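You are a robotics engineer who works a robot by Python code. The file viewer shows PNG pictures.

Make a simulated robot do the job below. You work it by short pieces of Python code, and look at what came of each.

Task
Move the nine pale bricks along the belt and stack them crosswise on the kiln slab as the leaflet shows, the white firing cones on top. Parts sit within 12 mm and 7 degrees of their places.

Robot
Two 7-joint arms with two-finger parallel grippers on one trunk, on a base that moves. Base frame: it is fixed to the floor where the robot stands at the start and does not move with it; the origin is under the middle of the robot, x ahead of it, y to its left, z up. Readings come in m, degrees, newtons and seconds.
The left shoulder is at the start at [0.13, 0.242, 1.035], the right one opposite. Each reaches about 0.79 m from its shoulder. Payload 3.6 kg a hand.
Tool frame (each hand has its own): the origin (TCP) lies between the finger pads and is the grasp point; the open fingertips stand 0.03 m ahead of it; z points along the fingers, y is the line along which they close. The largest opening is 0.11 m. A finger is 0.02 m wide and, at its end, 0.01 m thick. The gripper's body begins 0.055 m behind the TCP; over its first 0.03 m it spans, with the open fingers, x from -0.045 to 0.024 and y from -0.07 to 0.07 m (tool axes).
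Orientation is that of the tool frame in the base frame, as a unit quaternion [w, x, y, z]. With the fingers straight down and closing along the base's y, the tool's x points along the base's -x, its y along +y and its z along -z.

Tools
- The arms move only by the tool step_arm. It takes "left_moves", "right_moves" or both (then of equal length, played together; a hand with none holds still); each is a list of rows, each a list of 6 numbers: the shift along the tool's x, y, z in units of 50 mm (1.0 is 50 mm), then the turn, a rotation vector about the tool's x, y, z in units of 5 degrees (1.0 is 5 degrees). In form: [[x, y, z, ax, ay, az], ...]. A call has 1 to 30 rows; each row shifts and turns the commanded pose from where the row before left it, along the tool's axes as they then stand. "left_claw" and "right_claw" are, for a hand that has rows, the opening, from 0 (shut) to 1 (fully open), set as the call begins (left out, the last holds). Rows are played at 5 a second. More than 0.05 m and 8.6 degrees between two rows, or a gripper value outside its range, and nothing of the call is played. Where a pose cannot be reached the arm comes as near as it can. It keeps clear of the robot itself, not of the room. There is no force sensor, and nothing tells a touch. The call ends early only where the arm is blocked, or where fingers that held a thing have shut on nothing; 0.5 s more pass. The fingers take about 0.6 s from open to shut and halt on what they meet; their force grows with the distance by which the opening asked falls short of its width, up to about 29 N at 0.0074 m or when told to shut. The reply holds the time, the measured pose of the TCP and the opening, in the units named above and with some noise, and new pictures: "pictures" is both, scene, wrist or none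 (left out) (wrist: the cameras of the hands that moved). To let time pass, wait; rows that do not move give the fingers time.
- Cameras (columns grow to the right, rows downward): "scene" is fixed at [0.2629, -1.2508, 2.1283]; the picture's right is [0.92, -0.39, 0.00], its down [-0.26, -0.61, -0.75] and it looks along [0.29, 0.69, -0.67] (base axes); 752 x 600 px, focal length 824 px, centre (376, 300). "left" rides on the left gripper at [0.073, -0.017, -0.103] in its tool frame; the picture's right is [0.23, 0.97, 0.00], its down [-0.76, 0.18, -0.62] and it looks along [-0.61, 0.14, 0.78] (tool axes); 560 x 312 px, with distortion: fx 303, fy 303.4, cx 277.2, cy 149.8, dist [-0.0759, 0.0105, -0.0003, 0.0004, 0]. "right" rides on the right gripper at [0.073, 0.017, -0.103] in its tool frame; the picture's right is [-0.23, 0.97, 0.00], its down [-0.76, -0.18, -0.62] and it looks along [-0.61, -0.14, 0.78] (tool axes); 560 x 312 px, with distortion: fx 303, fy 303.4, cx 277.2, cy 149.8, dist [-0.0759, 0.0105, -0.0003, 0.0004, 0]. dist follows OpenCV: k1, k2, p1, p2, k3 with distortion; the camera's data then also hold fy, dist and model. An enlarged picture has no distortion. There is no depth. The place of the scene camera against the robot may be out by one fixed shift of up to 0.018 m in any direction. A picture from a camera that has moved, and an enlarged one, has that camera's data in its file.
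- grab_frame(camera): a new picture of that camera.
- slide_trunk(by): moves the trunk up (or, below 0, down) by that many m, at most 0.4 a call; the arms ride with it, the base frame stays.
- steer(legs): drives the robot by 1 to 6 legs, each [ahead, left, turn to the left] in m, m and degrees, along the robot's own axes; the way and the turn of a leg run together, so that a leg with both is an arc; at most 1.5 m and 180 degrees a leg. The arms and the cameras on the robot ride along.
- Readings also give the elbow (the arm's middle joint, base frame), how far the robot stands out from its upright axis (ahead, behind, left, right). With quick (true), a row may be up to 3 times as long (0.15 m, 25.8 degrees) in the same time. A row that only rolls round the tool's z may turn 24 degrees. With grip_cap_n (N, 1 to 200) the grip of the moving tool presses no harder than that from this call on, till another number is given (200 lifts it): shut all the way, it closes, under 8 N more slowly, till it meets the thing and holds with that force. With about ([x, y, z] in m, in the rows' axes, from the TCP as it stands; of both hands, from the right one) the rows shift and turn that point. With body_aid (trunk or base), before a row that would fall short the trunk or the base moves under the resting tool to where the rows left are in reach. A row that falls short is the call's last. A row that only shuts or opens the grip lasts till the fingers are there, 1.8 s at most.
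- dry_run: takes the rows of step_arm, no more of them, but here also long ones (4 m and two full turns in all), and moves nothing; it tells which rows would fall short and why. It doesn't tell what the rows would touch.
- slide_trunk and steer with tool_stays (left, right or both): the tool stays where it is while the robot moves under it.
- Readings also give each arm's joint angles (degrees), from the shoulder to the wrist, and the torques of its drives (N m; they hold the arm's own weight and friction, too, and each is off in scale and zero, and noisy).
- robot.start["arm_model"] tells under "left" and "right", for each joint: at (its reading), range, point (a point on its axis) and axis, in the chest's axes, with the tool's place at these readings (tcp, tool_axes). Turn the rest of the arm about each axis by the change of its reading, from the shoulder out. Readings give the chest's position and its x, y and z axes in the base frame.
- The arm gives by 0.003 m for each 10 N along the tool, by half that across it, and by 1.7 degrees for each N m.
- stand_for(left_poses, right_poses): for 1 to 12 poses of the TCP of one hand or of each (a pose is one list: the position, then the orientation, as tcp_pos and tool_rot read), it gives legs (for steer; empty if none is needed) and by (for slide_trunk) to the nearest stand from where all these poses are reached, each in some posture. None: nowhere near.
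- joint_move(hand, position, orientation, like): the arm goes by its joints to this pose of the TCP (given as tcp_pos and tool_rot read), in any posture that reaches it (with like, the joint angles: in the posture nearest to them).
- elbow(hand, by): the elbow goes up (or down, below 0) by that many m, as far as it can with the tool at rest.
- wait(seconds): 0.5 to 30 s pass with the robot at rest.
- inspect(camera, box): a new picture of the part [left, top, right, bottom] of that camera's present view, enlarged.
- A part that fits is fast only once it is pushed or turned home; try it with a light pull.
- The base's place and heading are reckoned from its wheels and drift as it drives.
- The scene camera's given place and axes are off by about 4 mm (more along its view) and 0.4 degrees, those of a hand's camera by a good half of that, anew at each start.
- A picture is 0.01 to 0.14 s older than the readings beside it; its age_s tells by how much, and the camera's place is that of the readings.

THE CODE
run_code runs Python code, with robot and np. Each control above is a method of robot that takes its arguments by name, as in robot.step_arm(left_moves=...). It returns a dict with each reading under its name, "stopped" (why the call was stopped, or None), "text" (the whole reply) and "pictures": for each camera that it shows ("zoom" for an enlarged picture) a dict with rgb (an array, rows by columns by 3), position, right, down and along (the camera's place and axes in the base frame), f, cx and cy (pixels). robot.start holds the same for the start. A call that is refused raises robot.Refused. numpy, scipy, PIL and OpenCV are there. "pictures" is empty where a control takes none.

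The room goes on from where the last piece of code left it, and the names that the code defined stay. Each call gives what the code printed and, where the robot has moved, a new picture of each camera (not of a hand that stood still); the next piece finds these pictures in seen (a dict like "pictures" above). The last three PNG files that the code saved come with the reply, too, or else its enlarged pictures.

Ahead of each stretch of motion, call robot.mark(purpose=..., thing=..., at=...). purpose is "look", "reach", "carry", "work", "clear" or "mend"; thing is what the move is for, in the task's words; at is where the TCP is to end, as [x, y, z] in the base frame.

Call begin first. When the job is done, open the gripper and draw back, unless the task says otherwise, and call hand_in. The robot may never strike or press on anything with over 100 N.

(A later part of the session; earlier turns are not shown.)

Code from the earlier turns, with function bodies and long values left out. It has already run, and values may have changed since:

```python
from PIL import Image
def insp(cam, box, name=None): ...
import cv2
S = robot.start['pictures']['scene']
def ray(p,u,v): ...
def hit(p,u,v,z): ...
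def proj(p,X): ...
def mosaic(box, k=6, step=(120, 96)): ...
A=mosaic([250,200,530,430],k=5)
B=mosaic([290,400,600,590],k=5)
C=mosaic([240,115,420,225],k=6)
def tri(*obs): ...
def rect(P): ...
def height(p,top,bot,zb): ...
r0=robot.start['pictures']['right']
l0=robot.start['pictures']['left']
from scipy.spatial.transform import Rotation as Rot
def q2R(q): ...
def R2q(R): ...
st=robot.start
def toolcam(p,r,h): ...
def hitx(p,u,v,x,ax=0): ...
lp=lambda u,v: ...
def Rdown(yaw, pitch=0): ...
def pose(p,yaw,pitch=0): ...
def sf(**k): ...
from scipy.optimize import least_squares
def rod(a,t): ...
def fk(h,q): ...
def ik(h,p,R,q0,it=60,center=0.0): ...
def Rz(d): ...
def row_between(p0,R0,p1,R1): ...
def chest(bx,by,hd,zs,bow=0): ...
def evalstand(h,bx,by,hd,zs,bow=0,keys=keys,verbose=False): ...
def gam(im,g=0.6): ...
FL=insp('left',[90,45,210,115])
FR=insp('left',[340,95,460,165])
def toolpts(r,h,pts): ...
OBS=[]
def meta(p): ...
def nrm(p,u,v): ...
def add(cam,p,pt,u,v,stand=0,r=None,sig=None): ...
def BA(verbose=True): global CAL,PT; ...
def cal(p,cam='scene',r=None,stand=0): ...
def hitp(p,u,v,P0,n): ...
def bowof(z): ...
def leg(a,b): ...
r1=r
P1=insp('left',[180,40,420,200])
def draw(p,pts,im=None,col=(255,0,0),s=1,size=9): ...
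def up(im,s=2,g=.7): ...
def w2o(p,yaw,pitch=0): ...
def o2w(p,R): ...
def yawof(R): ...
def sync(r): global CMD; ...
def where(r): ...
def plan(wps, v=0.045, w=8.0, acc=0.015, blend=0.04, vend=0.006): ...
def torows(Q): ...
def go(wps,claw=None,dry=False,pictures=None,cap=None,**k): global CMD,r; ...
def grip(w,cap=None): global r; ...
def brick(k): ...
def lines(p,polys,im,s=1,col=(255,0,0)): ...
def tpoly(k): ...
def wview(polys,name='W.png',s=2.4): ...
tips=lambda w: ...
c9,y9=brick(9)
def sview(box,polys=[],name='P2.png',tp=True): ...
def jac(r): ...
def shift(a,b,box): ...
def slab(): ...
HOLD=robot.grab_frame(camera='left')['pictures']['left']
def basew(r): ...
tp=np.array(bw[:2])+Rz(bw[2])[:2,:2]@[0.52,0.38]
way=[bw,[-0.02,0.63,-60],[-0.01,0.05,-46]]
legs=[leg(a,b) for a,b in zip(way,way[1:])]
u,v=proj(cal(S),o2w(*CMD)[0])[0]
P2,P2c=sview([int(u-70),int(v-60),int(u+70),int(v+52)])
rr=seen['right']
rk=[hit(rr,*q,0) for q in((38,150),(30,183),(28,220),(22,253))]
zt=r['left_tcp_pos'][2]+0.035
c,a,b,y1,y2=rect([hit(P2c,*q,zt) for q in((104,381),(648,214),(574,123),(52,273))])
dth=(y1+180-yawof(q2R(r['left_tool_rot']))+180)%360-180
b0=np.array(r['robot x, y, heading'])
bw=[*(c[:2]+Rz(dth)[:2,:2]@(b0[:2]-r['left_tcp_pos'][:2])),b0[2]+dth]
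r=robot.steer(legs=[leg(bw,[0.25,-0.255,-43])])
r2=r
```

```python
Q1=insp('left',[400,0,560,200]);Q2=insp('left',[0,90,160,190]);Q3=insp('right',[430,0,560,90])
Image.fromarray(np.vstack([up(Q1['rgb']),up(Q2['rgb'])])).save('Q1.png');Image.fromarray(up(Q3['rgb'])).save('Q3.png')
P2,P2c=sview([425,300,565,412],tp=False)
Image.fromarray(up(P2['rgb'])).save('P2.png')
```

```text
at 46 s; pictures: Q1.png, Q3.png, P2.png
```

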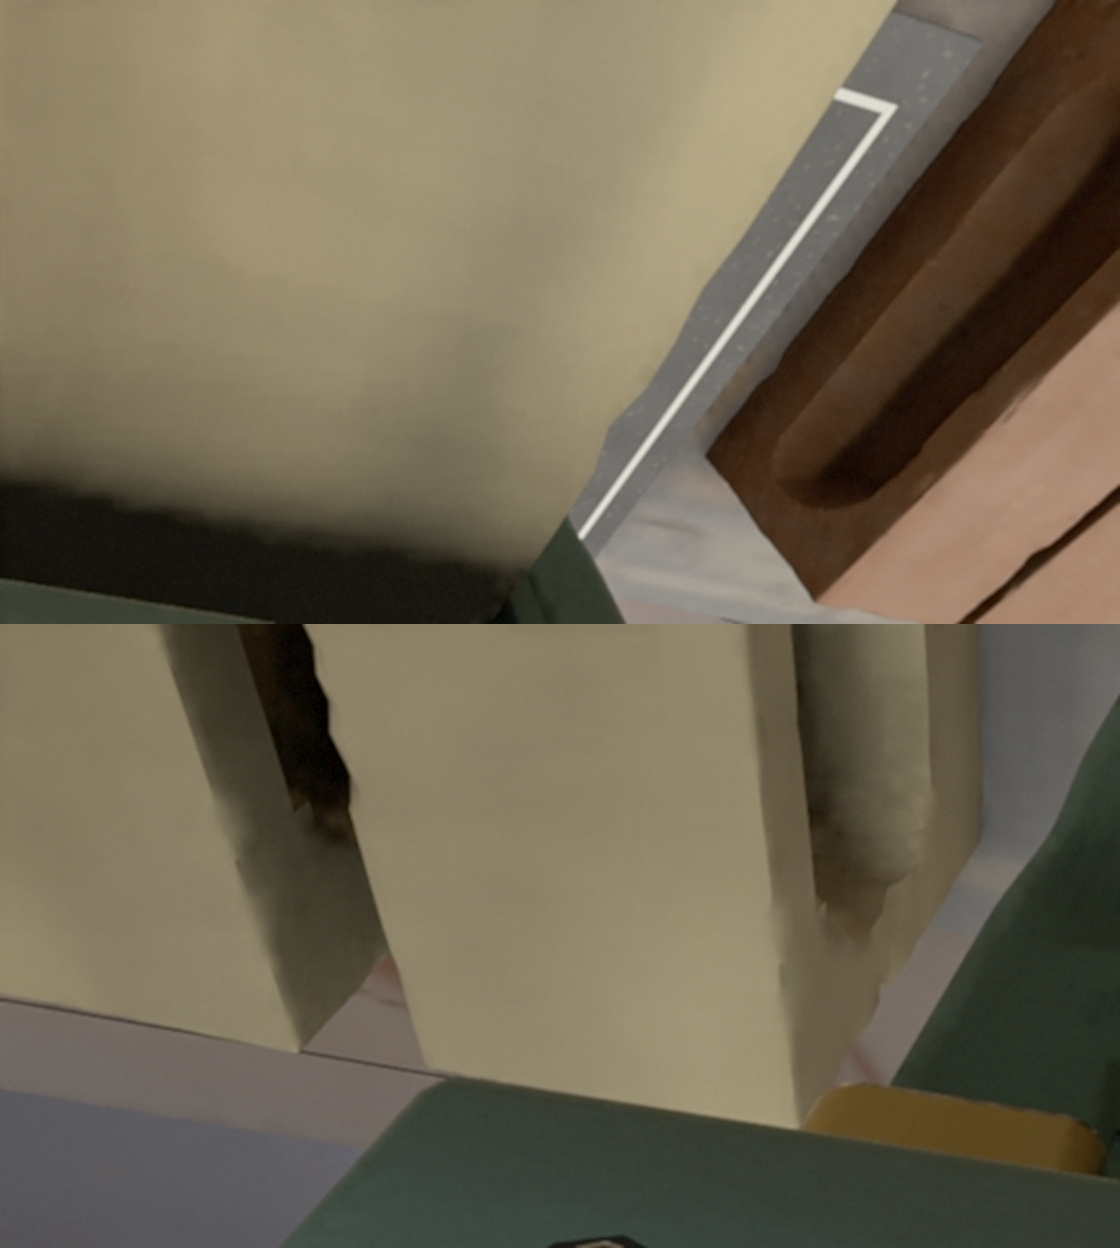

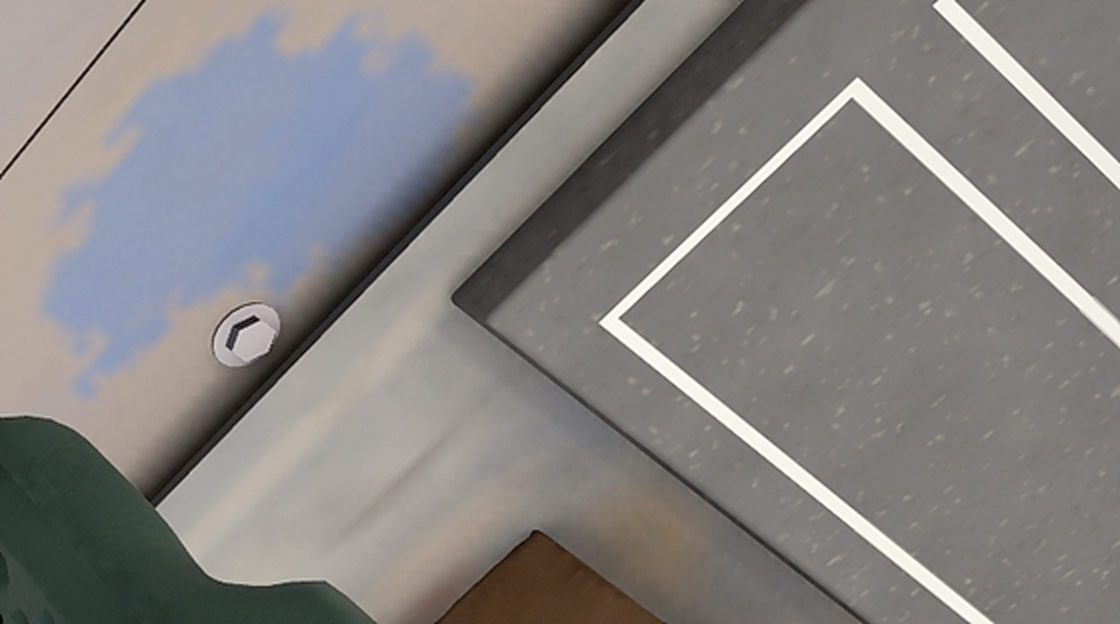

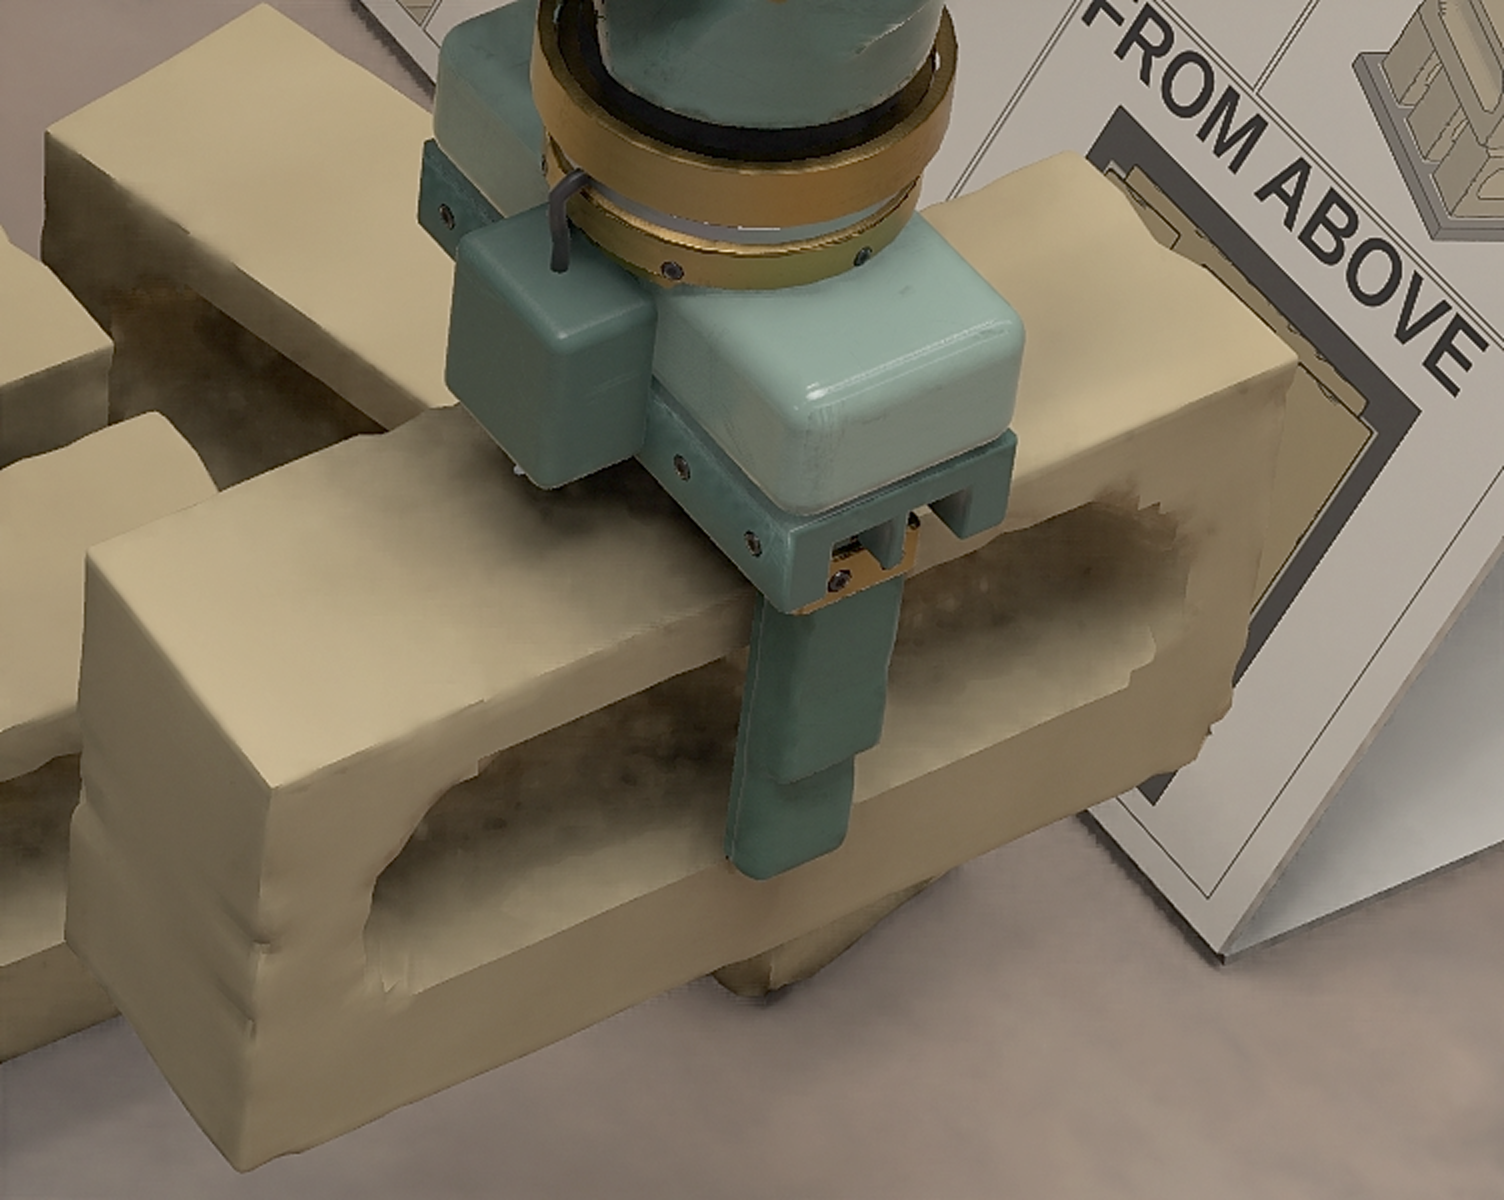

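```python
add('left',Q1,'O2_1',898/2,104/2,stand=2,r=r2)
for n,q in dict(T2_0=(301,1053),T1_3=(427,1069),T1_0=(799,1130)).items(): add('left',Q2,n,q[0]/2,(q[1]-624)/2,stand=2,r=r2,sig=.001)
for n,q in dict(O2_0=(599,322),O2_3=(857,77),O1_0=(933,6)).items(): add('right',Q3,n,q[0]/2,q[1]/2,stand=2,r=r2)
add('scene',P2,toolpts(r2,'left',(-.01,.032,.028)),726/2,856/2,stand=2,sig=.001)
add('scene',P2,toolpts(r2,'left',(0,.0465,-.002)),833/2,765/2,stand=2,sig=.001)
BA();STAND=2
c,SY,PITCH=slab();SC=c[:2];ZS=c[2];U=Rz(SY)[:2,0];V=Rz(SY)[:2,1];print(c,SY,PITCH,basew(r));where(r)
P2c=cal(P2)
print(rect([hit(P2c,q[0]/2,q[1]/2,r['left_tcp_pos'][2]+.035) for q in((272,788),(1299,358),(1072,148),(87,549))]))
def drop(p,top,bot,zt):
    X=hit(p,*top,zt);zz=np.linspace(-.15,0,1501);uv=proj(p,X+np.outer(zz,[0,0,1]));i=np.argmin(np.linalg.norm(uv-bot,axis=1));return -zz[i],uv[i]-bot
ZT=brick(1)[0][2]
print(drop(P2c,(136,394),(121,587),r['left_tcp_pos'][2]+.035),drop(cal(A),(579,955),(582,1110),ZT),drop(cal(C),(820,385),(818,560),ZT),drop(cal(B),(862,848),(860,873),ZS),drop(cal(Q3,'right',r2,2),(243,162),(225,149.5),ZS))
```

```text
cam [[-0.0027  0.0053 -0.0205  0.0042 -0.0043 -0.007 ]
 [ 0.0003 -0.0034 -0.0005 -0.0022 -0.0006 -0.005 ]
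 [ 0.0001 -0.0011  0.0014  0.0006 -0.0055 -0.0014]] 
stand [[ 0.      0.      0.    ]
 [-0.0243 -0.0334 -0.0394]
 [-0.0305 -0.0213 -0.0432]] [0.001  0.0008 0.0031 0.0022 0.0012 0.0037] rms 0.0005565752387831358 worst [('scene', array([0.9503, 0.6196, 0.8968]), np.float64(0.002)), ('scene', array([ 0.9234, -0.3292,  0.9755]), np.float64(0.002)), ('scene', array([0.5153, 0.3781, 1.0131]), np.float64(0.0019))]
sig O1_0 [0.0015 0.0016 0.0011]
1 [ 0.7899 -0.1596  0.8663] 0.2108 0.0626 4.75 94.5
2 [ 0.7833 -0.0762  0.8663] 0.2106 0.0634 4.6 94.34
3 [0.7768 0.0073 0.8663] 0.2106 0.064 4.69 93.56
4 [0.7705 0.0904 0.8663] 0.2107 0.0639 4.71 93.89
5 [0.7639 0.1743 0.8663] 0.2114 0.063 4.7 93.8
6 [0.7578 0.2581 0.8663] 0.2117 0.0633 4.67 93.67
7 [0.7506 0.3415 0.8663] 0.2113 0.0638 4.75 93.85
8 [ 0.9715 -0.1261  0.8663] 0.0626 0.2119 19.14 108.55
9 [0.9882 0.6142 0.8663] 0.0632 0.2109 29.27 119.0
O 0 [ 0.8251 -0.3614  0.7898] 0.2185 0.0679 4.55 94.31
O 1 [ 0.8317 -0.447   0.7898] 0.2186 0.0677 4.49 94.23
O 2 [ 0.8383 -0.5326  0.7898] 0.2187 0.0679 4.52 94.14
c2 [ 0.5824 -0.2487  0.8185]
[ 0.8317 -0.447   0.7898] 4.373333333333334 0.08581455166191196 [np.float64(0.24331201846056724), np.float64(-0.2491131759438124), np.float64(-43.07271028347065)]
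t 46.2 tcp [ 0.8854 -0.3227  1.0035] yaw -174.56 z-axis [ 0.0021 -0.0019 -1.    ] | cmd [ 0.8854 -0.3227  1.0035] -174.56 | w 0.0637 q [67.0, 52.7, -51.4, 85.6, 116.9, -128.1, -60.9] tq [25.38, 6.47, 12.11, 3.55, -0.06, 0.01, 0.01] stopped None
(array([ 0.8847, -0.322 ,  1.0385]), np.float64(0.2114), np.float64(0.0629), np.float64(6.11), np.float64(95.54))
(np.float64(0.0968), array([-2.2774, -0.2773])) (np.float64(0.09620000000000001), array([-1.6748, -0.014 ])) (np.float64(0.09670000000000001), array([ 1.3942, -0.0425])) (np.float64(0.016500000000000015), array([-1.3301, -0.2293])) (np.float64(0.018100000000000005), array([-0.5966,  0.9975]))
at 46 s; pictures: none, as the robot has not moved
```

```python
BL,BW,BH=0.211,0.0637,0.0967
PP=0.087
def slot(layer,i):
    return SC+(V if layer!=1 else U)*PP*i
def bpoly(c,yaw,z):
    return [np.r_[np.array(c[:2])+Rz(yaw)[:2,:2]@[sx*BL/2,sy*BW/2],z] for sx,sy in((-1,-1),(1,-1),(1,1),(-1,1))]
def mark(pu,th,p): robot.mark(purpose=pu,thing=th,at=[round(float(x),4) for x in w2o(p,0)[0]])
t=slot(0,-1);mark('carry','pale brick (the far one)',[*t,0.85])
go([(*t,0.93,SY-180),(*t,0.864,SY-180)],v=0.032,acc=0.006,vend=0.003,blend=0.06)
g=robot.grab_frame(camera='left');print(g.keys(),g['text'])
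print([robot.grab_frame(camera='left')['pictures']['left']['position'] for i in range(4)])
P2,P2c=sview([440,440,600,568],[bpoly(t,SY,r['left_tcp_pos'][2]+.035)])
W1,W1c=wview([[PT[f'O{k}_{i}'] for i in range(4)] for k in range(3)])
```

```text
14 rows t 50.2 tcp [ 0.8383 -0.534   0.8642] yaw -175.48 z-axis [-0.006   0.0019 -1.    ] | cmd [ 0.8383 -0.5337  0.864 ] -175.63 | w 0.0637 q [72.2, 7.5, -57.7, 29.2, 84.2, -98.6, -84.9] tq [33.67, -0.72, 4.14, 6.38, -0.06, -0.08, 0.02] stopped None
dict_keys(['stopped', 'text', 'taken', 'pictures']) taken
[array([ 0.9614, -0.4829,  0.9673]), array([ 0.9614, -0.4829,  0.9673]), array([ 0.9614, -0.4829,  0.9673]), array([ 0.9614, -0.4829,  0.9673])]
at 50 s; pictures: scene, left, P2.png, W.png
```

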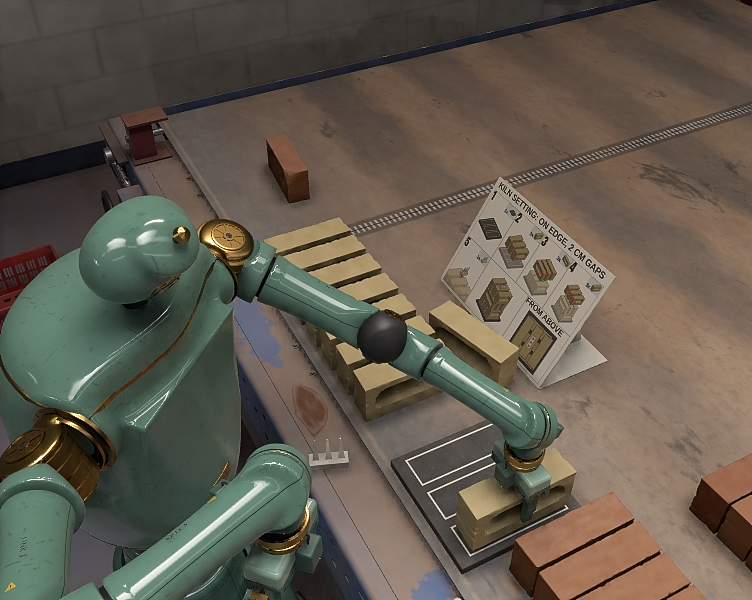

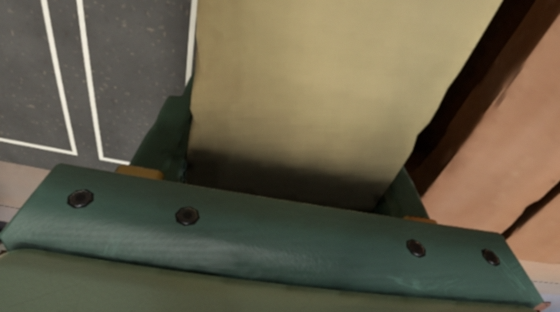

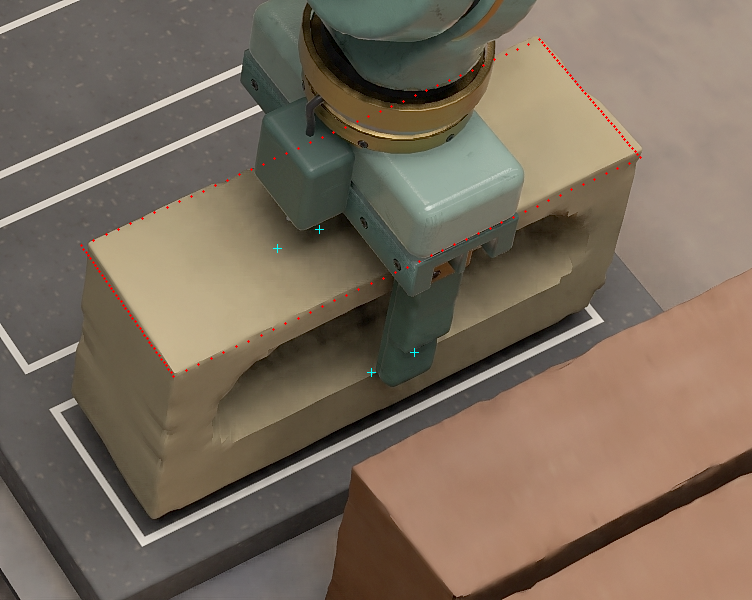

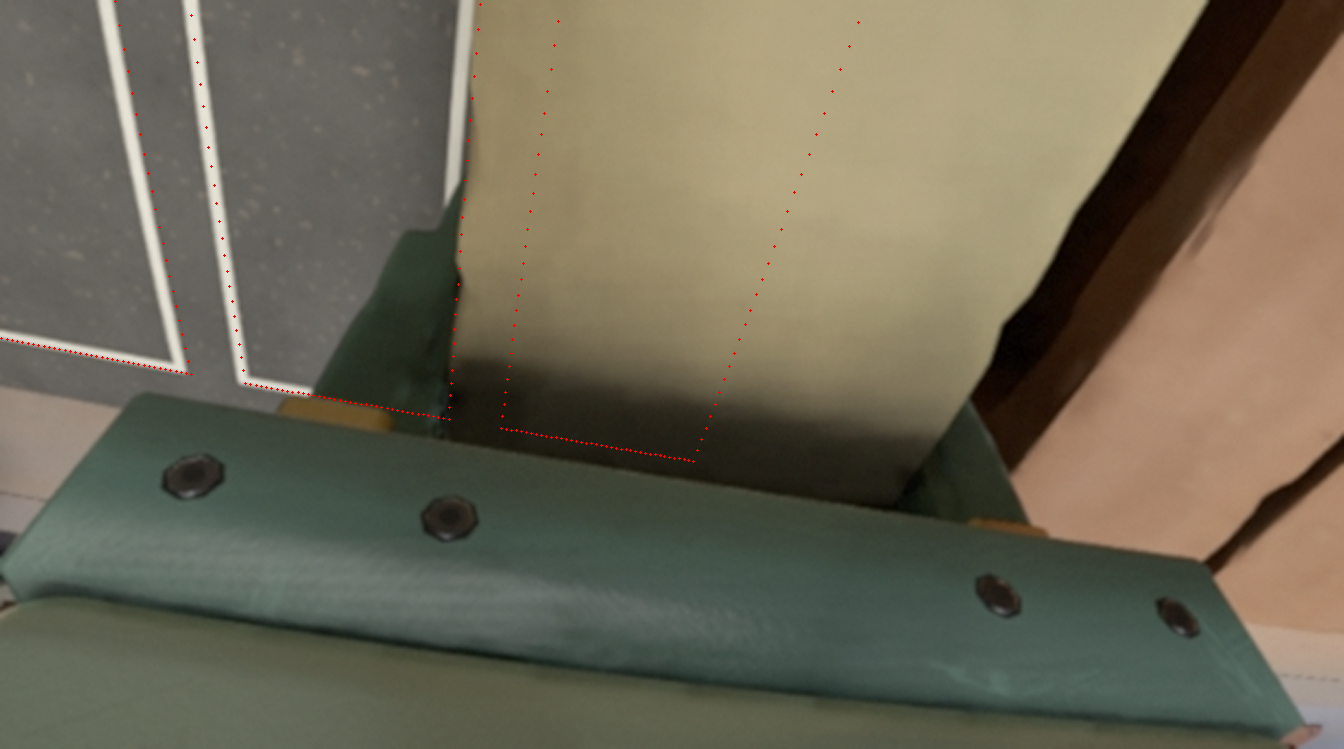

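```python
for n,q in dict(O0_0=(188,376),O1_3=(236,384)).items(): add('left',W1,n,q[0]/2.4,q[1]/2.4,stand=2,r=r)
add('scene',P2,toolpts(r,'left',(-.01,.032,.028)),378,375,stand=2,sig=.001)
BA(False);print(CAL)
c,SY,PITCH=slab();SC=c[:2];ZS=c[2];U=Rz(SY)[:2,0];V=Rz(SY)[:2,1];ZT=brick(1)[0][2];print(c,SY,PITCH,ZT);where(r)
t=slot(0,-1);T1=r
go([(*t,0.8485,SY-180.3)],v=0.007,acc=0.004,vend=0.002)
def dF(a,b):
    dt=np.array(b['left_joint torques'])-a['left_joint torques'];jz=jac(b)[2];return round(dt@jz/(jz@jz),1)
print(dF(T1,r))
P2,P2c=sview([440,440,600,568],[bpoly(t,SY,ZS+BH)])
```

```text
{'cam': array([[-0.0033,  0.009 , -0.0272,  0.0057, -0.0051, -0.0074],
       [ 0.0002, -0.003 ,  0.    , -0.0019, -0.0015, -0.0025],
       [ 0.0001, -0.0014,  0.0011, -0.0012, -0.0045, -0.0028]]), 'stand': array([[ 0.    ,  0.    ,  0.    ],
       [-0.0236, -0.0339, -0.0371],
       [-0.0332, -0.0206, -0.0402]]), 'PV': array([0.8, 0. , 0. ])}
[ 0.8298 -0.4453  0.7908] 4.343333333333331 0.08547704705256534 0.8670946814856456
t 50.2 tcp [ 0.837  -0.5332  0.8642] yaw -175.31 z-axis [-0.006   0.0019 -1.    ] | cmd [ 0.8371 -0.5329  0.864 ] -175.46 | w 0.0637 q [72.2, 7.5, -57.7, 29.2, 84.2, -98.6, -84.9] tq [33.67, -0.72, 4.14, 6.38, -0.06, -0.08, 0.02] stopped None
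4 rows t 51.3 tcp [ 0.8357 -0.5331  0.8508] yaw -175.88 z-axis [-0.002 -0.    -1.   ] | cmd [ 0.8364 -0.532   0.8485] -175.96 | w 0.0637 q [71.8, 6.1, -58.1, 25.9, 82.6, -95.2, -88.3] tq [30.07, -0.17, 3.45, 5.36, 0.11, -0.12, 0.09] stopped None
-6.4
at 51 s; pictures: scene, left, P2.png
```

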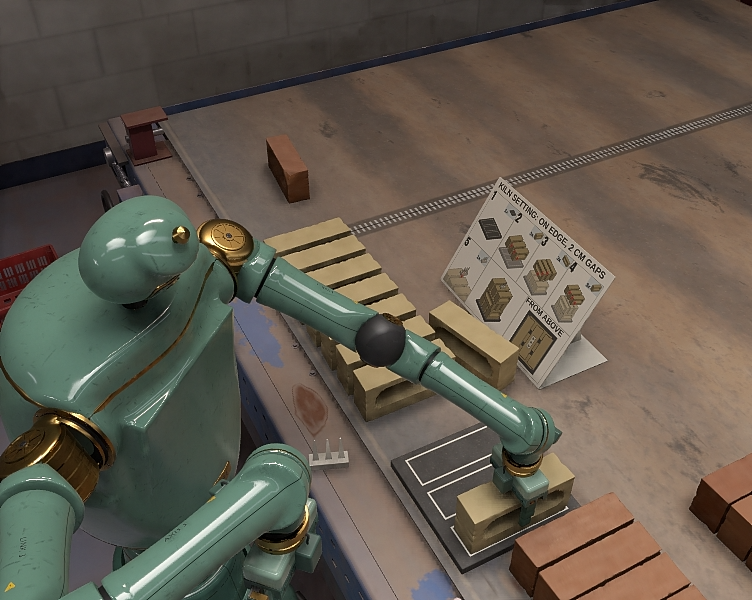

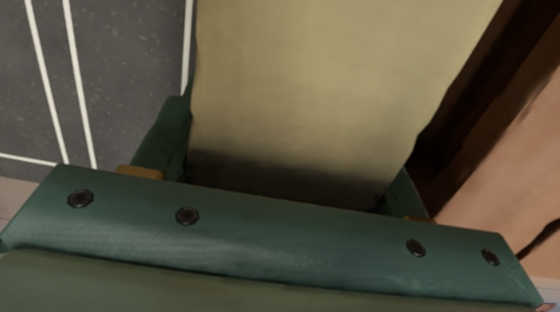

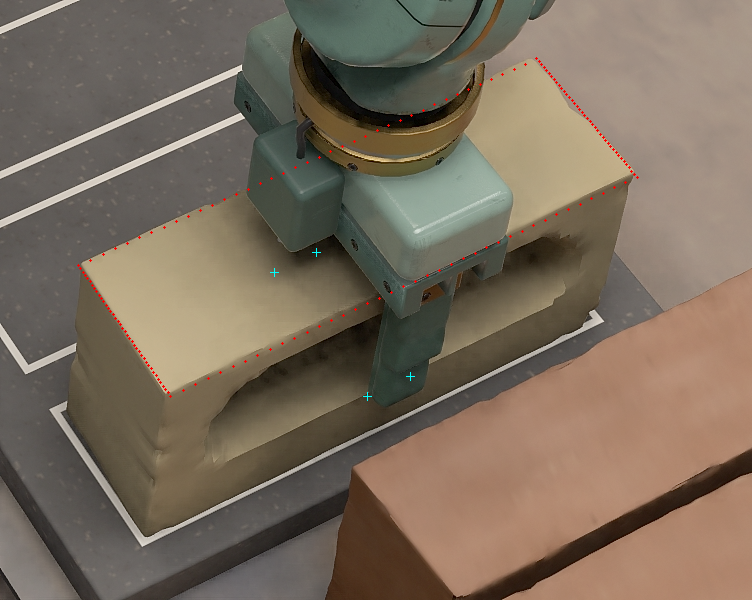

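```python
def ortho(z,name='O.png',xr=(-0.12,0.07),yr=(-0.13,0.13),k=4000,polys=[],w=0.069):
    # top view of plane z, in axes of the measured tool (x up in the picture, y to the right)
    p=robot.inspect(camera='left',box=[0,0,560,312])['pictures']['zoom'] if False else robot.grab_frame(camera='left')['pictures']['left']
    pc=cal(p,'left',r,STAND);pw,Rw=o2w(r['left_tcp_pos'],q2R(r['left_tool_rot']));Rw=Rdown(yawof(Rw))
    xs=np.arange(xr[1],xr[0],-1/k);ys=np.arange(yr[0],yr[1],1/k);X,Y=np.meshgrid(xs,ys,indexing='ij')
    P=np.c_[X.ravel(),Y.ravel(),np.full(X.size,pw[2]-z)]@Rw.T+pw
    uv=proj(pc,P).reshape(*X.shape,2).astype('f4');im=cv2.remap(gam(p['rgb'],.75),uv[...,0],uv[...,1],cv2.INTER_CUBIC)
    def px(x,y):return int(round((y-yr[0])*k)),int(round((xr[1]-x)*k))
    for s in(-1,1):
        cv2.rectangle(im,px(.01,s*w/2),px(-.01,s*(w/2+.015)),(0,255,255),1)
        for x in np.arange(xr[0],xr[1],.008):cv2.circle(im,px(x,s*BW/2),1,(0,255,0),-1);cv2.circle(im,px(x,s*(w/2+.015)),1,(0,255,255),-1)
    for y in np.arange(-.03,.031,.006):cv2.circle(im,px(-BL/2,y),1,(0,255,0),-1)
    for Pl in polys:
        Pl=(np.array(Pl)-pw)@Rw
        for a,b in zip(Pl,np.roll(Pl,-1,0)):
            for q in np.linspace(a,b,22):cv2.circle(im,px(*q[:2]),1,(255,0,0),-1)
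    Image.fromarray(im).save(name);return p,pc
PLACED={0:(r,)}
mark('clear','pale brick (the far one)',[*t,0.95])
grip(0.074)
c1,_=brick(1);YR=4.3
mark('reach','pale brick',[*c1[:2],0.832])
go([(*t,0.965,SY-180.3),(*c1[:2],0.955,YR-180),(*c1[:2],0.91,YR-180)],blend=[0.04,0.04],acc=0.012,vend=0.004)
W1,W1c=ortho(ZT,polys=[tpoly(1),tpoly(2)])
P2,P2c=sview([340,300,480,412],[tpoly(1)])
P3,P3c=sview([440,440,600,568],[bpoly(t,SY,ZS+BH)],'P3.png')
```

```text
t 52.7 tcp [ 0.8354 -0.5328  0.8483] yaw -175.77 z-axis [-0.002 -0.    -1.   ] | cmd [ 0.8364 -0.532   0.8485] -175.96 | w 0.0737 q [72.4, 4.7, -58.1, 22.2, 82.1, -93.5, -90.7] tq [20.61, -0.56, 1.28, 2.53, 0.0, 0.09, -0.08] stopped None
15 rows t 56.1 tcp [ 0.7892 -0.1627  0.9082] yaw -175.88 z-axis [-0.002 -0.    -1.   ] | cmd [ 0.7883 -0.1591  0.91  ] -175.7 | w 0.0737 q [30.0, 86.2, -46.7, 116.4, 100.6, -84.5, -77.8] tq [7.33, 10.2, 5.68, 0.19, -0.06, -0.07, 0.01] stopped None
at 56 s; pictures: scene, left, O.png, P2.png, P3.png
```

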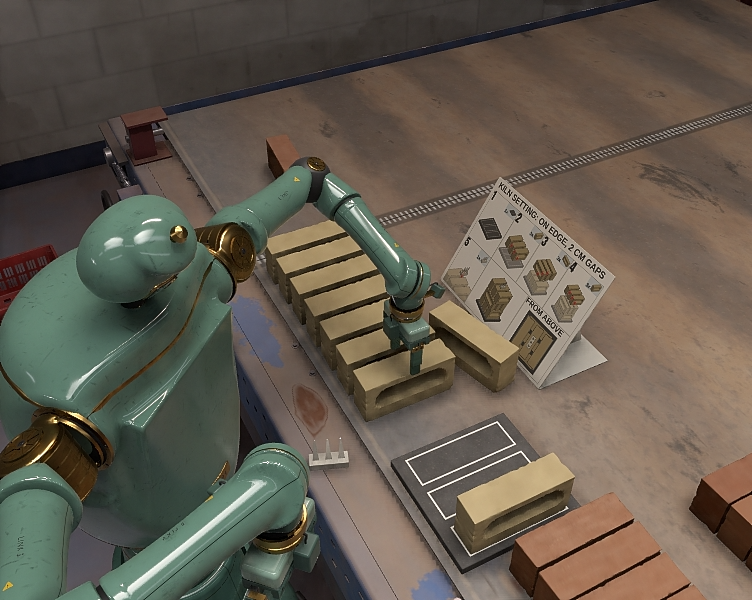

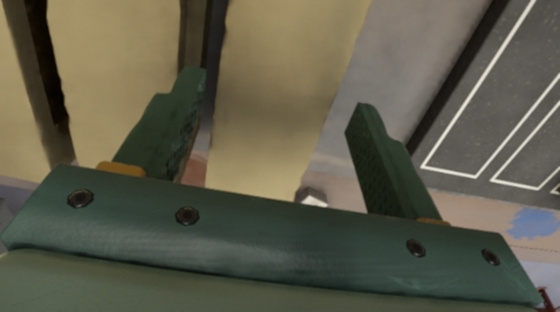

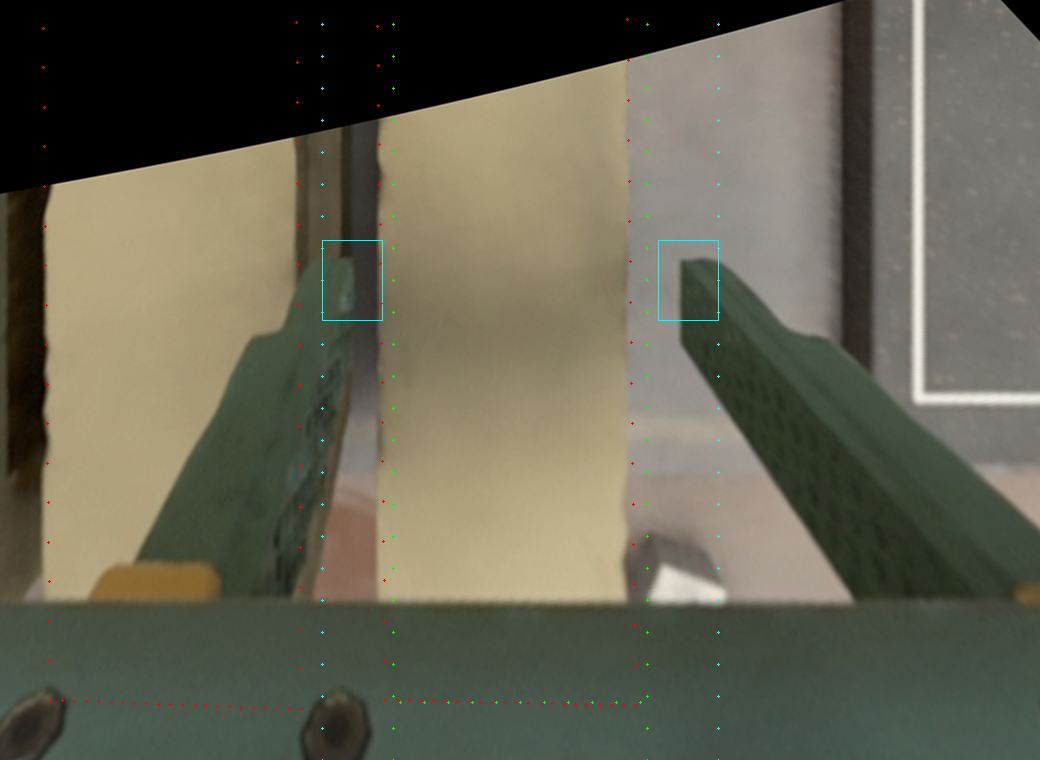

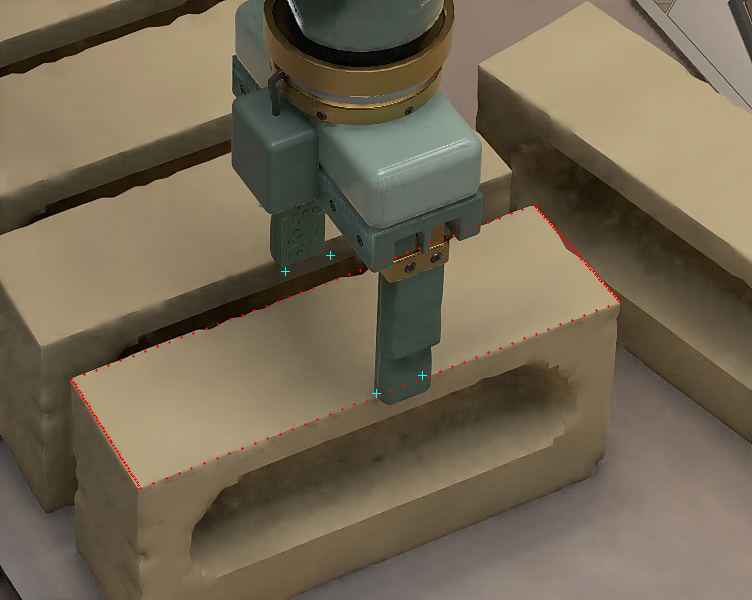

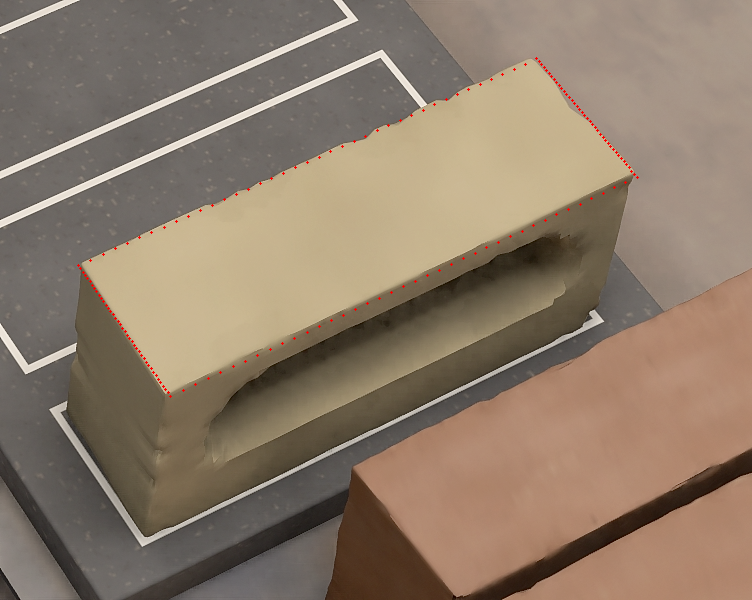

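```python
tc=toolcam(W1,r,'left');print(tc['position'],tc['right'],tc['along'])
for p_,r_ in((l0,st),(P1,r1),(Q1,r2)):
    tc_=toolcam(p_,r_,'left');print(tc_['position'],tc_['right'],tc_['along'])
Z1=insp('left',[150,40,400,180])
Zc=cal(Z1,'left',r,STAND)
Image.fromarray(draw(Zc,[o2w(x,np.eye(3))[0] for x in toolpts(r,'left',tips(r['left_width']))],up(Z1['rgb'],2.5),s=2.5)).save('Z.png')
print(r['left_tcp_pos'],seen['left']['position'],W1['position'],Z1['position'])
Rc=np.array(r['chest axes']).T;print(Rc@fk('left',np.radians(r['left_joint angles']))[0]+r['chest position'])
```

```text
[ 0.0743 -0.0185 -0.1028] [ 0.2259  0.9741 -0.0013] [-0.6058  0.1413  0.783 ]
[ 0.0724 -0.0149 -0.1025] [0.2246 0.9744 0.0003] [-0.6073  0.1398  0.7821]
[ 0.0744 -0.0169 -0.1034] [0.2293 0.9733 0.0019] [-0.6061  0.1413  0.7827]
[ 0.0724 -0.016  -0.1022] [ 0.2273  0.9739 -0.0008] [-0.6073  0.1424  0.7816]
[0.8281, -0.1411, 0.9082] [ 0.9001 -0.1144  1.0109] [ 0.9001 -0.1144  1.0109] [ 0.9001 -0.1144  1.0109]
[ 0.8278 -0.1403  0.9084]
at 56 s; pictures: Z.png
```

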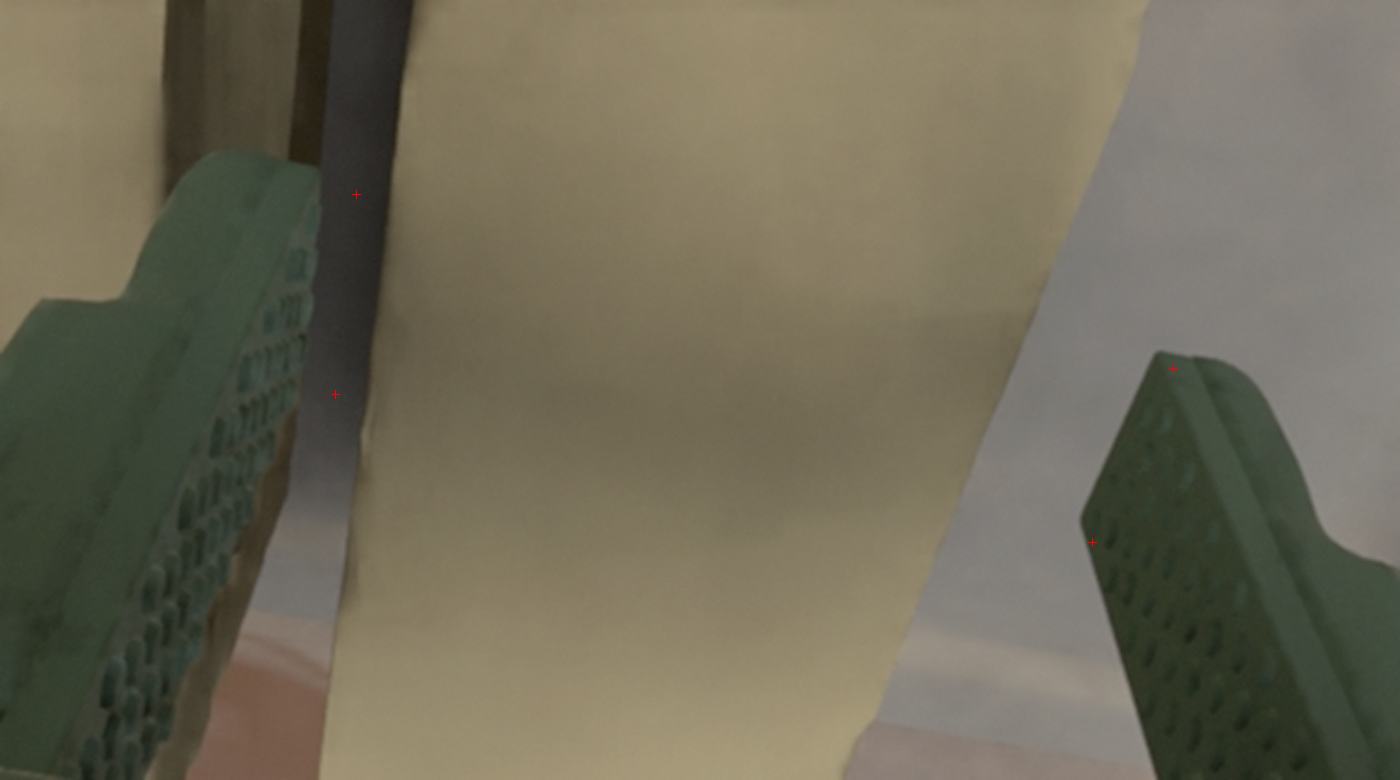

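```python
def nominal(h):
    s=1 if h=='left' else -1
    al=np.array([-0.6066,s*0.1412,0.7824]);ri=np.array([s*0.2268,0.9739,0.]);al/=np.linalg.norm(al);ri-=al*(ri@al);ri/=np.linalg.norm(ri)
    return np.array([0.0733,-s*0.017,-0.1028]),np.array([ri,np.cross(al,ri),al])
def pictool(p,h='left'):
    t0,M=nominal(h);R=np.array([p['right'],p['down'],p['along']]).T@M;R=Rot.from_matrix(R).as_matrix();return p['position']-R@t0,R
def tcam(p,x=None):
    x=TCX if x is None else x
    t0,M=nominal('left');M=M@Rot.from_rotvec(x[3:6]).as_matrix().T;q=dict(p);q['position']=t0+x[:3];q['right'],q['down'],q['along']=M;return q
fo=[(FL,719/2,158/2,(.01,-.055)),(FL,718/2,472/2,(-.01,-.055)),(FR,466/2,133/2,(.01,.055)),(FR,325/2,391/2,(-.01,.055)),(Z1,322/2.5,166/2.5,(.01,-.03685)),(Z1,1157/2.5,349/2.5,(.01,.03685)),(Z1,1079/2.5,520/2.5,(-.01,.03685))]
def ff(x):
    e=[]
    for p,u,v,(a,b) in fo:
        o,d=ray(tcam(p,x),u,v);e+=list(np.cross(d,np.array([a*(1+x[8]*100),b+np.sign(b)*x[6],.028+x[7]])-o)/.0003)
    return np.r_[e,x[:3]/.002,x[3:6]/.004,x[6:]/.001]
s_=least_squares(ff,np.zeros(9),x_scale=.001);TCX=s_.x;print(TCX,np.abs(s_.fun[:21]).max()*.3)
# mend the finger observations in the joint fit
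for o in OBS:
    if o['cam']!='scene' and not isinstance(o['pt'],str):
        h=o['cam'];xt=q2R(st[h+'_tool_rot']).T@(o['pt']-st[h+'_tcp_pos']);tp_,R_=pictool(l0 if h=='left' else r0,h);o['pt']=tp_+R_@xt
    elif o['cam']!='scene': o['sig']=0.0018
    elif not isinstance(o['pt'],str): o['sig']=0.002
BA()
def upd():
    global SY,PITCH,SC,ZS,U,V,ZT
    c,SY,PITCH=slab();SC=c[:2];ZS=c[2];U=Rz(SY)[:2,0];V=Rz(SY)[:2,1];ZT=brick(1)[0][2];print(c,SY,PITCH,ZT)
upd()
def est(p=None):
    p=p or robot.grab_frame(camera='left')['pictures']['left']
    a,Ra=pictool(p);Rm=Rot.from_matrix([Ra,q2R(r['left_tool_rot'])]).mean().as_matrix()
    return o2w((a+r['left_tcp_pos'])/2,Rm)
def ortho(z,name='O.png',xr=(-0.09,0.06),yr=(-0.13,0.13),k=4000,polys=[],w=0.069):
    p=robot.grab_frame(camera='left')['pictures']['left'];pc=tcam(p);pw,Rw=est(p);Rw=Rdown(yawof(Rw))
    print('est',pw,round(yawof(Rw),2),'pic',o2w(*pictool(p))[0])
    xs=np.arange(xr[1],xr[0],-1/k);ys=np.arange(yr[0],yr[1],1/k);X,Y=np.meshgrid(xs,ys,indexing='ij')
    uv=proj(pc,np.c_[X.ravel(),Y.ravel(),np.full(X.size,pw[2]-z)]).reshape(*X.shape,2).astype('f4');im=cv2.remap(gam(p['rgb'],.75),uv[...,0],uv[...,1],cv2.INTER_CUBIC)
    g=im.astype(float).sum(2)
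    for xa,xb in((.03,.012),(-.055,-.075)):
        pr=g[int((xr[1]-xa)*k):int((xr[1]-xb)*k)].mean(0);d=np.convolve(np.gradient(pr),np.hanning(7)/3,'same')
        pk=[i for i in range(5,len(d)-5) if abs(d[i])==np.abs(d[i-5:i+6]).max() and abs(d[i])>4 and abs(ys[i])<.075]
        print('edges mm at x',xa,[(round(float(ys[i])*1000,1),int(d[i])) for i in pk])
    def px(x,y):return int(round((y-yr[0])*k)),int(round((xr[1]-x)*k))
    for s in(-1,1):
        cv2.rectangle(im,px(.01,s*w/2),px(-.01,s*(w/2+.015)),(0,255,255),1)
        for x in np.arange(xr[0],xr[1],.008):cv2.circle(im,px(x,s*BW/2),1,(0,255,0),-1);cv2.circle(im,px(x,s*(w/2+.015)),1,(0,255,255),-1)
    for Pl in polys:
        Pl=(np.array(Pl)-pw)@Rw
        for a,b in zip(Pl,np.roll(Pl,-1,0)):
            for q in np.linspace(a,b,22):cv2.circle(im,px(*q[:2]),1,(255,0,0),-1)
    Image.fromarray(im).save(name);return p,pw
where(r);W1,pw=ortho(ZT,polys=[tpoly(1),tpoly(2)])
```

```text
[-0.0003 -0.0014 -0.0007  0.0011 -0.0004 -0.0014  0.0005  0.0002 -0.0003] 0.16770237884791014
cam [[-0.0012  0.0037 -0.0199  0.0046 -0.0027 -0.0071]
 [-0.0007 -0.001  -0.0002  0.0017  0.0006 -0.0007]
 [-0.0005 -0.003   0.0015 -0.0003 -0.0037 -0.0026]] 
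stand [[ 0.      0.      0.    ]
 [-0.0248 -0.0337 -0.0401]
 [-0.0305 -0.0224 -0.0416]] [0.0017 0.0014 0.0045 0.0029 0.0016 0.0055] rms 0.0006773426540603837 worst [('scene', array([ 0.9234, -0.3292,  0.9755]), np.float64(0.0023)), ('scene', array([ 0.8846, -0.5422,  0.8362]), np.float64(0.0021)), ('scene', array([0.9503, 0.6196, 0.8968]), np.float64(0.0021))]
sig O1_0 [0.0018 0.0017 0.0012]
1 [ 0.7895 -0.1607  0.8664] 0.2107 0.0627 4.69 94.3
2 [ 0.7829 -0.0773  0.8664] 0.2106 0.0635 4.53 94.25
3 [0.7764 0.0064 0.8664] 0.2105 0.064 4.6 93.54
4 [0.7702 0.0896 0.8664] 0.2106 0.0639 4.6 93.87
5 [0.7636 0.1736 0.8664] 0.2113 0.0631 4.59 93.76
6 [0.7577 0.2575 0.8664] 0.2113 0.063 4.53 93.61
7 [0.7506 0.3408 0.8664] 0.211 0.0635 4.66 93.83
8 [ 0.971  -0.1274  0.8664] 0.0625 0.212 19.08 108.5
9 [0.9879 0.6133 0.8664] 0.0631 0.2112 29.19 118.91
O 0 [ 0.8246 -0.3624  0.7896] 0.2183 0.0679 4.5 94.28
O 1 [ 0.8312 -0.448   0.7896] 0.2185 0.0678 4.41 94.2
O 2 [ 0.8378 -0.5336  0.7896] 0.2186 0.0678 4.47 94.22
c2 [ 0.5822 -0.2499  0.819 ]
[ 0.8312 -0.448   0.7896] 4.346666666666667 0.08583205348918183 0.8663683758267642
t 56.1 tcp [ 0.7917 -0.1646  0.9082] yaw -175.96 z-axis [-0.002 -0.    -1.   ] | cmd [ 0.7908 -0.161   0.91  ] -175.78 | w 0.0737 q [30.0, 86.2, -46.7, 116.4, 100.6, -84.5, -77.8] tq [7.33, 10.2, 5.68, 0.19, -0.06, -0.07, 0.01] stopped None
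est [ 0.7922 -0.1638  0.9082] -175.99 pic [ 0.7927 -0.1631  0.9082]
edges mm at x 0.03 [(-54.0, -40), (-50.7, 10), (-42.5, -23), (-40.0, 9), (-33.0, 35)]
edges mm at x -0.055 [(-59.2, -6), (-54.5, -5), (-51.5, 7), (-47.0, 8), (-44.7, 6), (-33.5, 21), (28.8, -17), (37.5, 4), (70.3, -6), (72.0, -6)]
at 56 s; pictures: O.png
```

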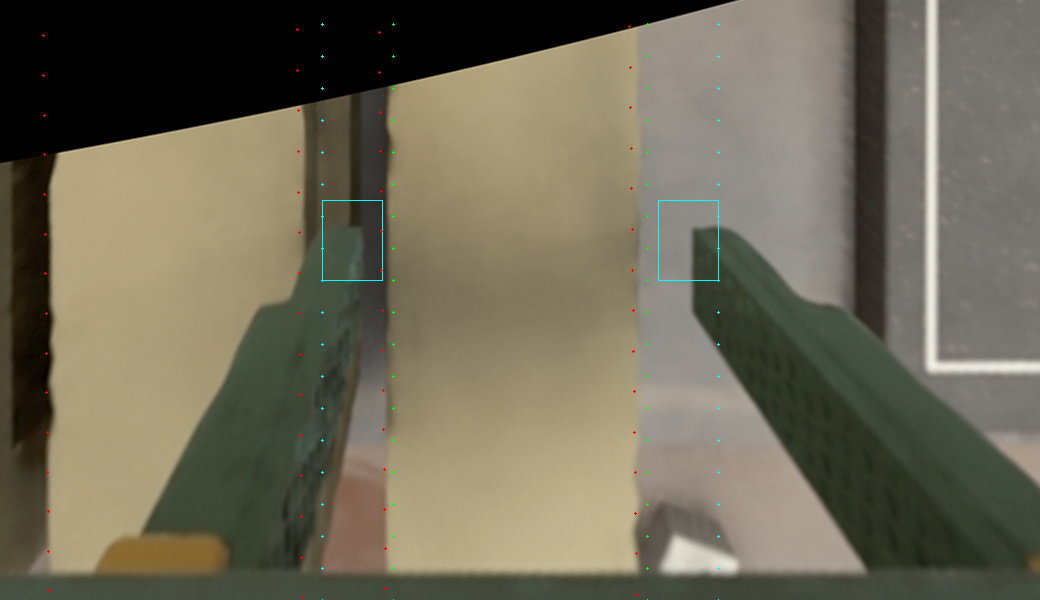

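```python
def cmdw():
    p,R=o2w(*CMD);return p,yawof(R)
p,y=cmdw();p=p+[-.001,.0006,0]
go([(*p[:2],0.874,y)],claw=0.069,v=0.015,acc=0.006,vend=0.003)
W1,pw=ortho(ZT,polys=[tpoly(1),tpoly(2)])
```

```text
5 rows t 57.6 tcp [ 0.7913 -0.1623  0.8737] yaw -175.96 z-axis [-0.004  -0.0001 -1.    ] | cmd [ 0.7898 -0.1604  0.874 ] -175.78 | w 0.0687 q [27.4, 83.2, -48.5, 113.5, 95.2, -80.5, -79.1] tq [6.69, 11.36, 5.23, 0.78, -0.07, 0.05, 0.02] stopped None
est [ 0.7903 -0.1622  0.8736] -175.93 pic [ 0.7894 -0.1622  0.8735]
edges mm at x 0.03 [(-52.5, -49), (-39.5, -14), (-36.7, 6), (-31.5, 33), (31.3, -23), (72.8, -26)]
edges mm at x -0.055 [(-44.7, -5), (-42.5, -4), (-31.2, 8)]
at 58 s; pictures: scene, left, O.png
```

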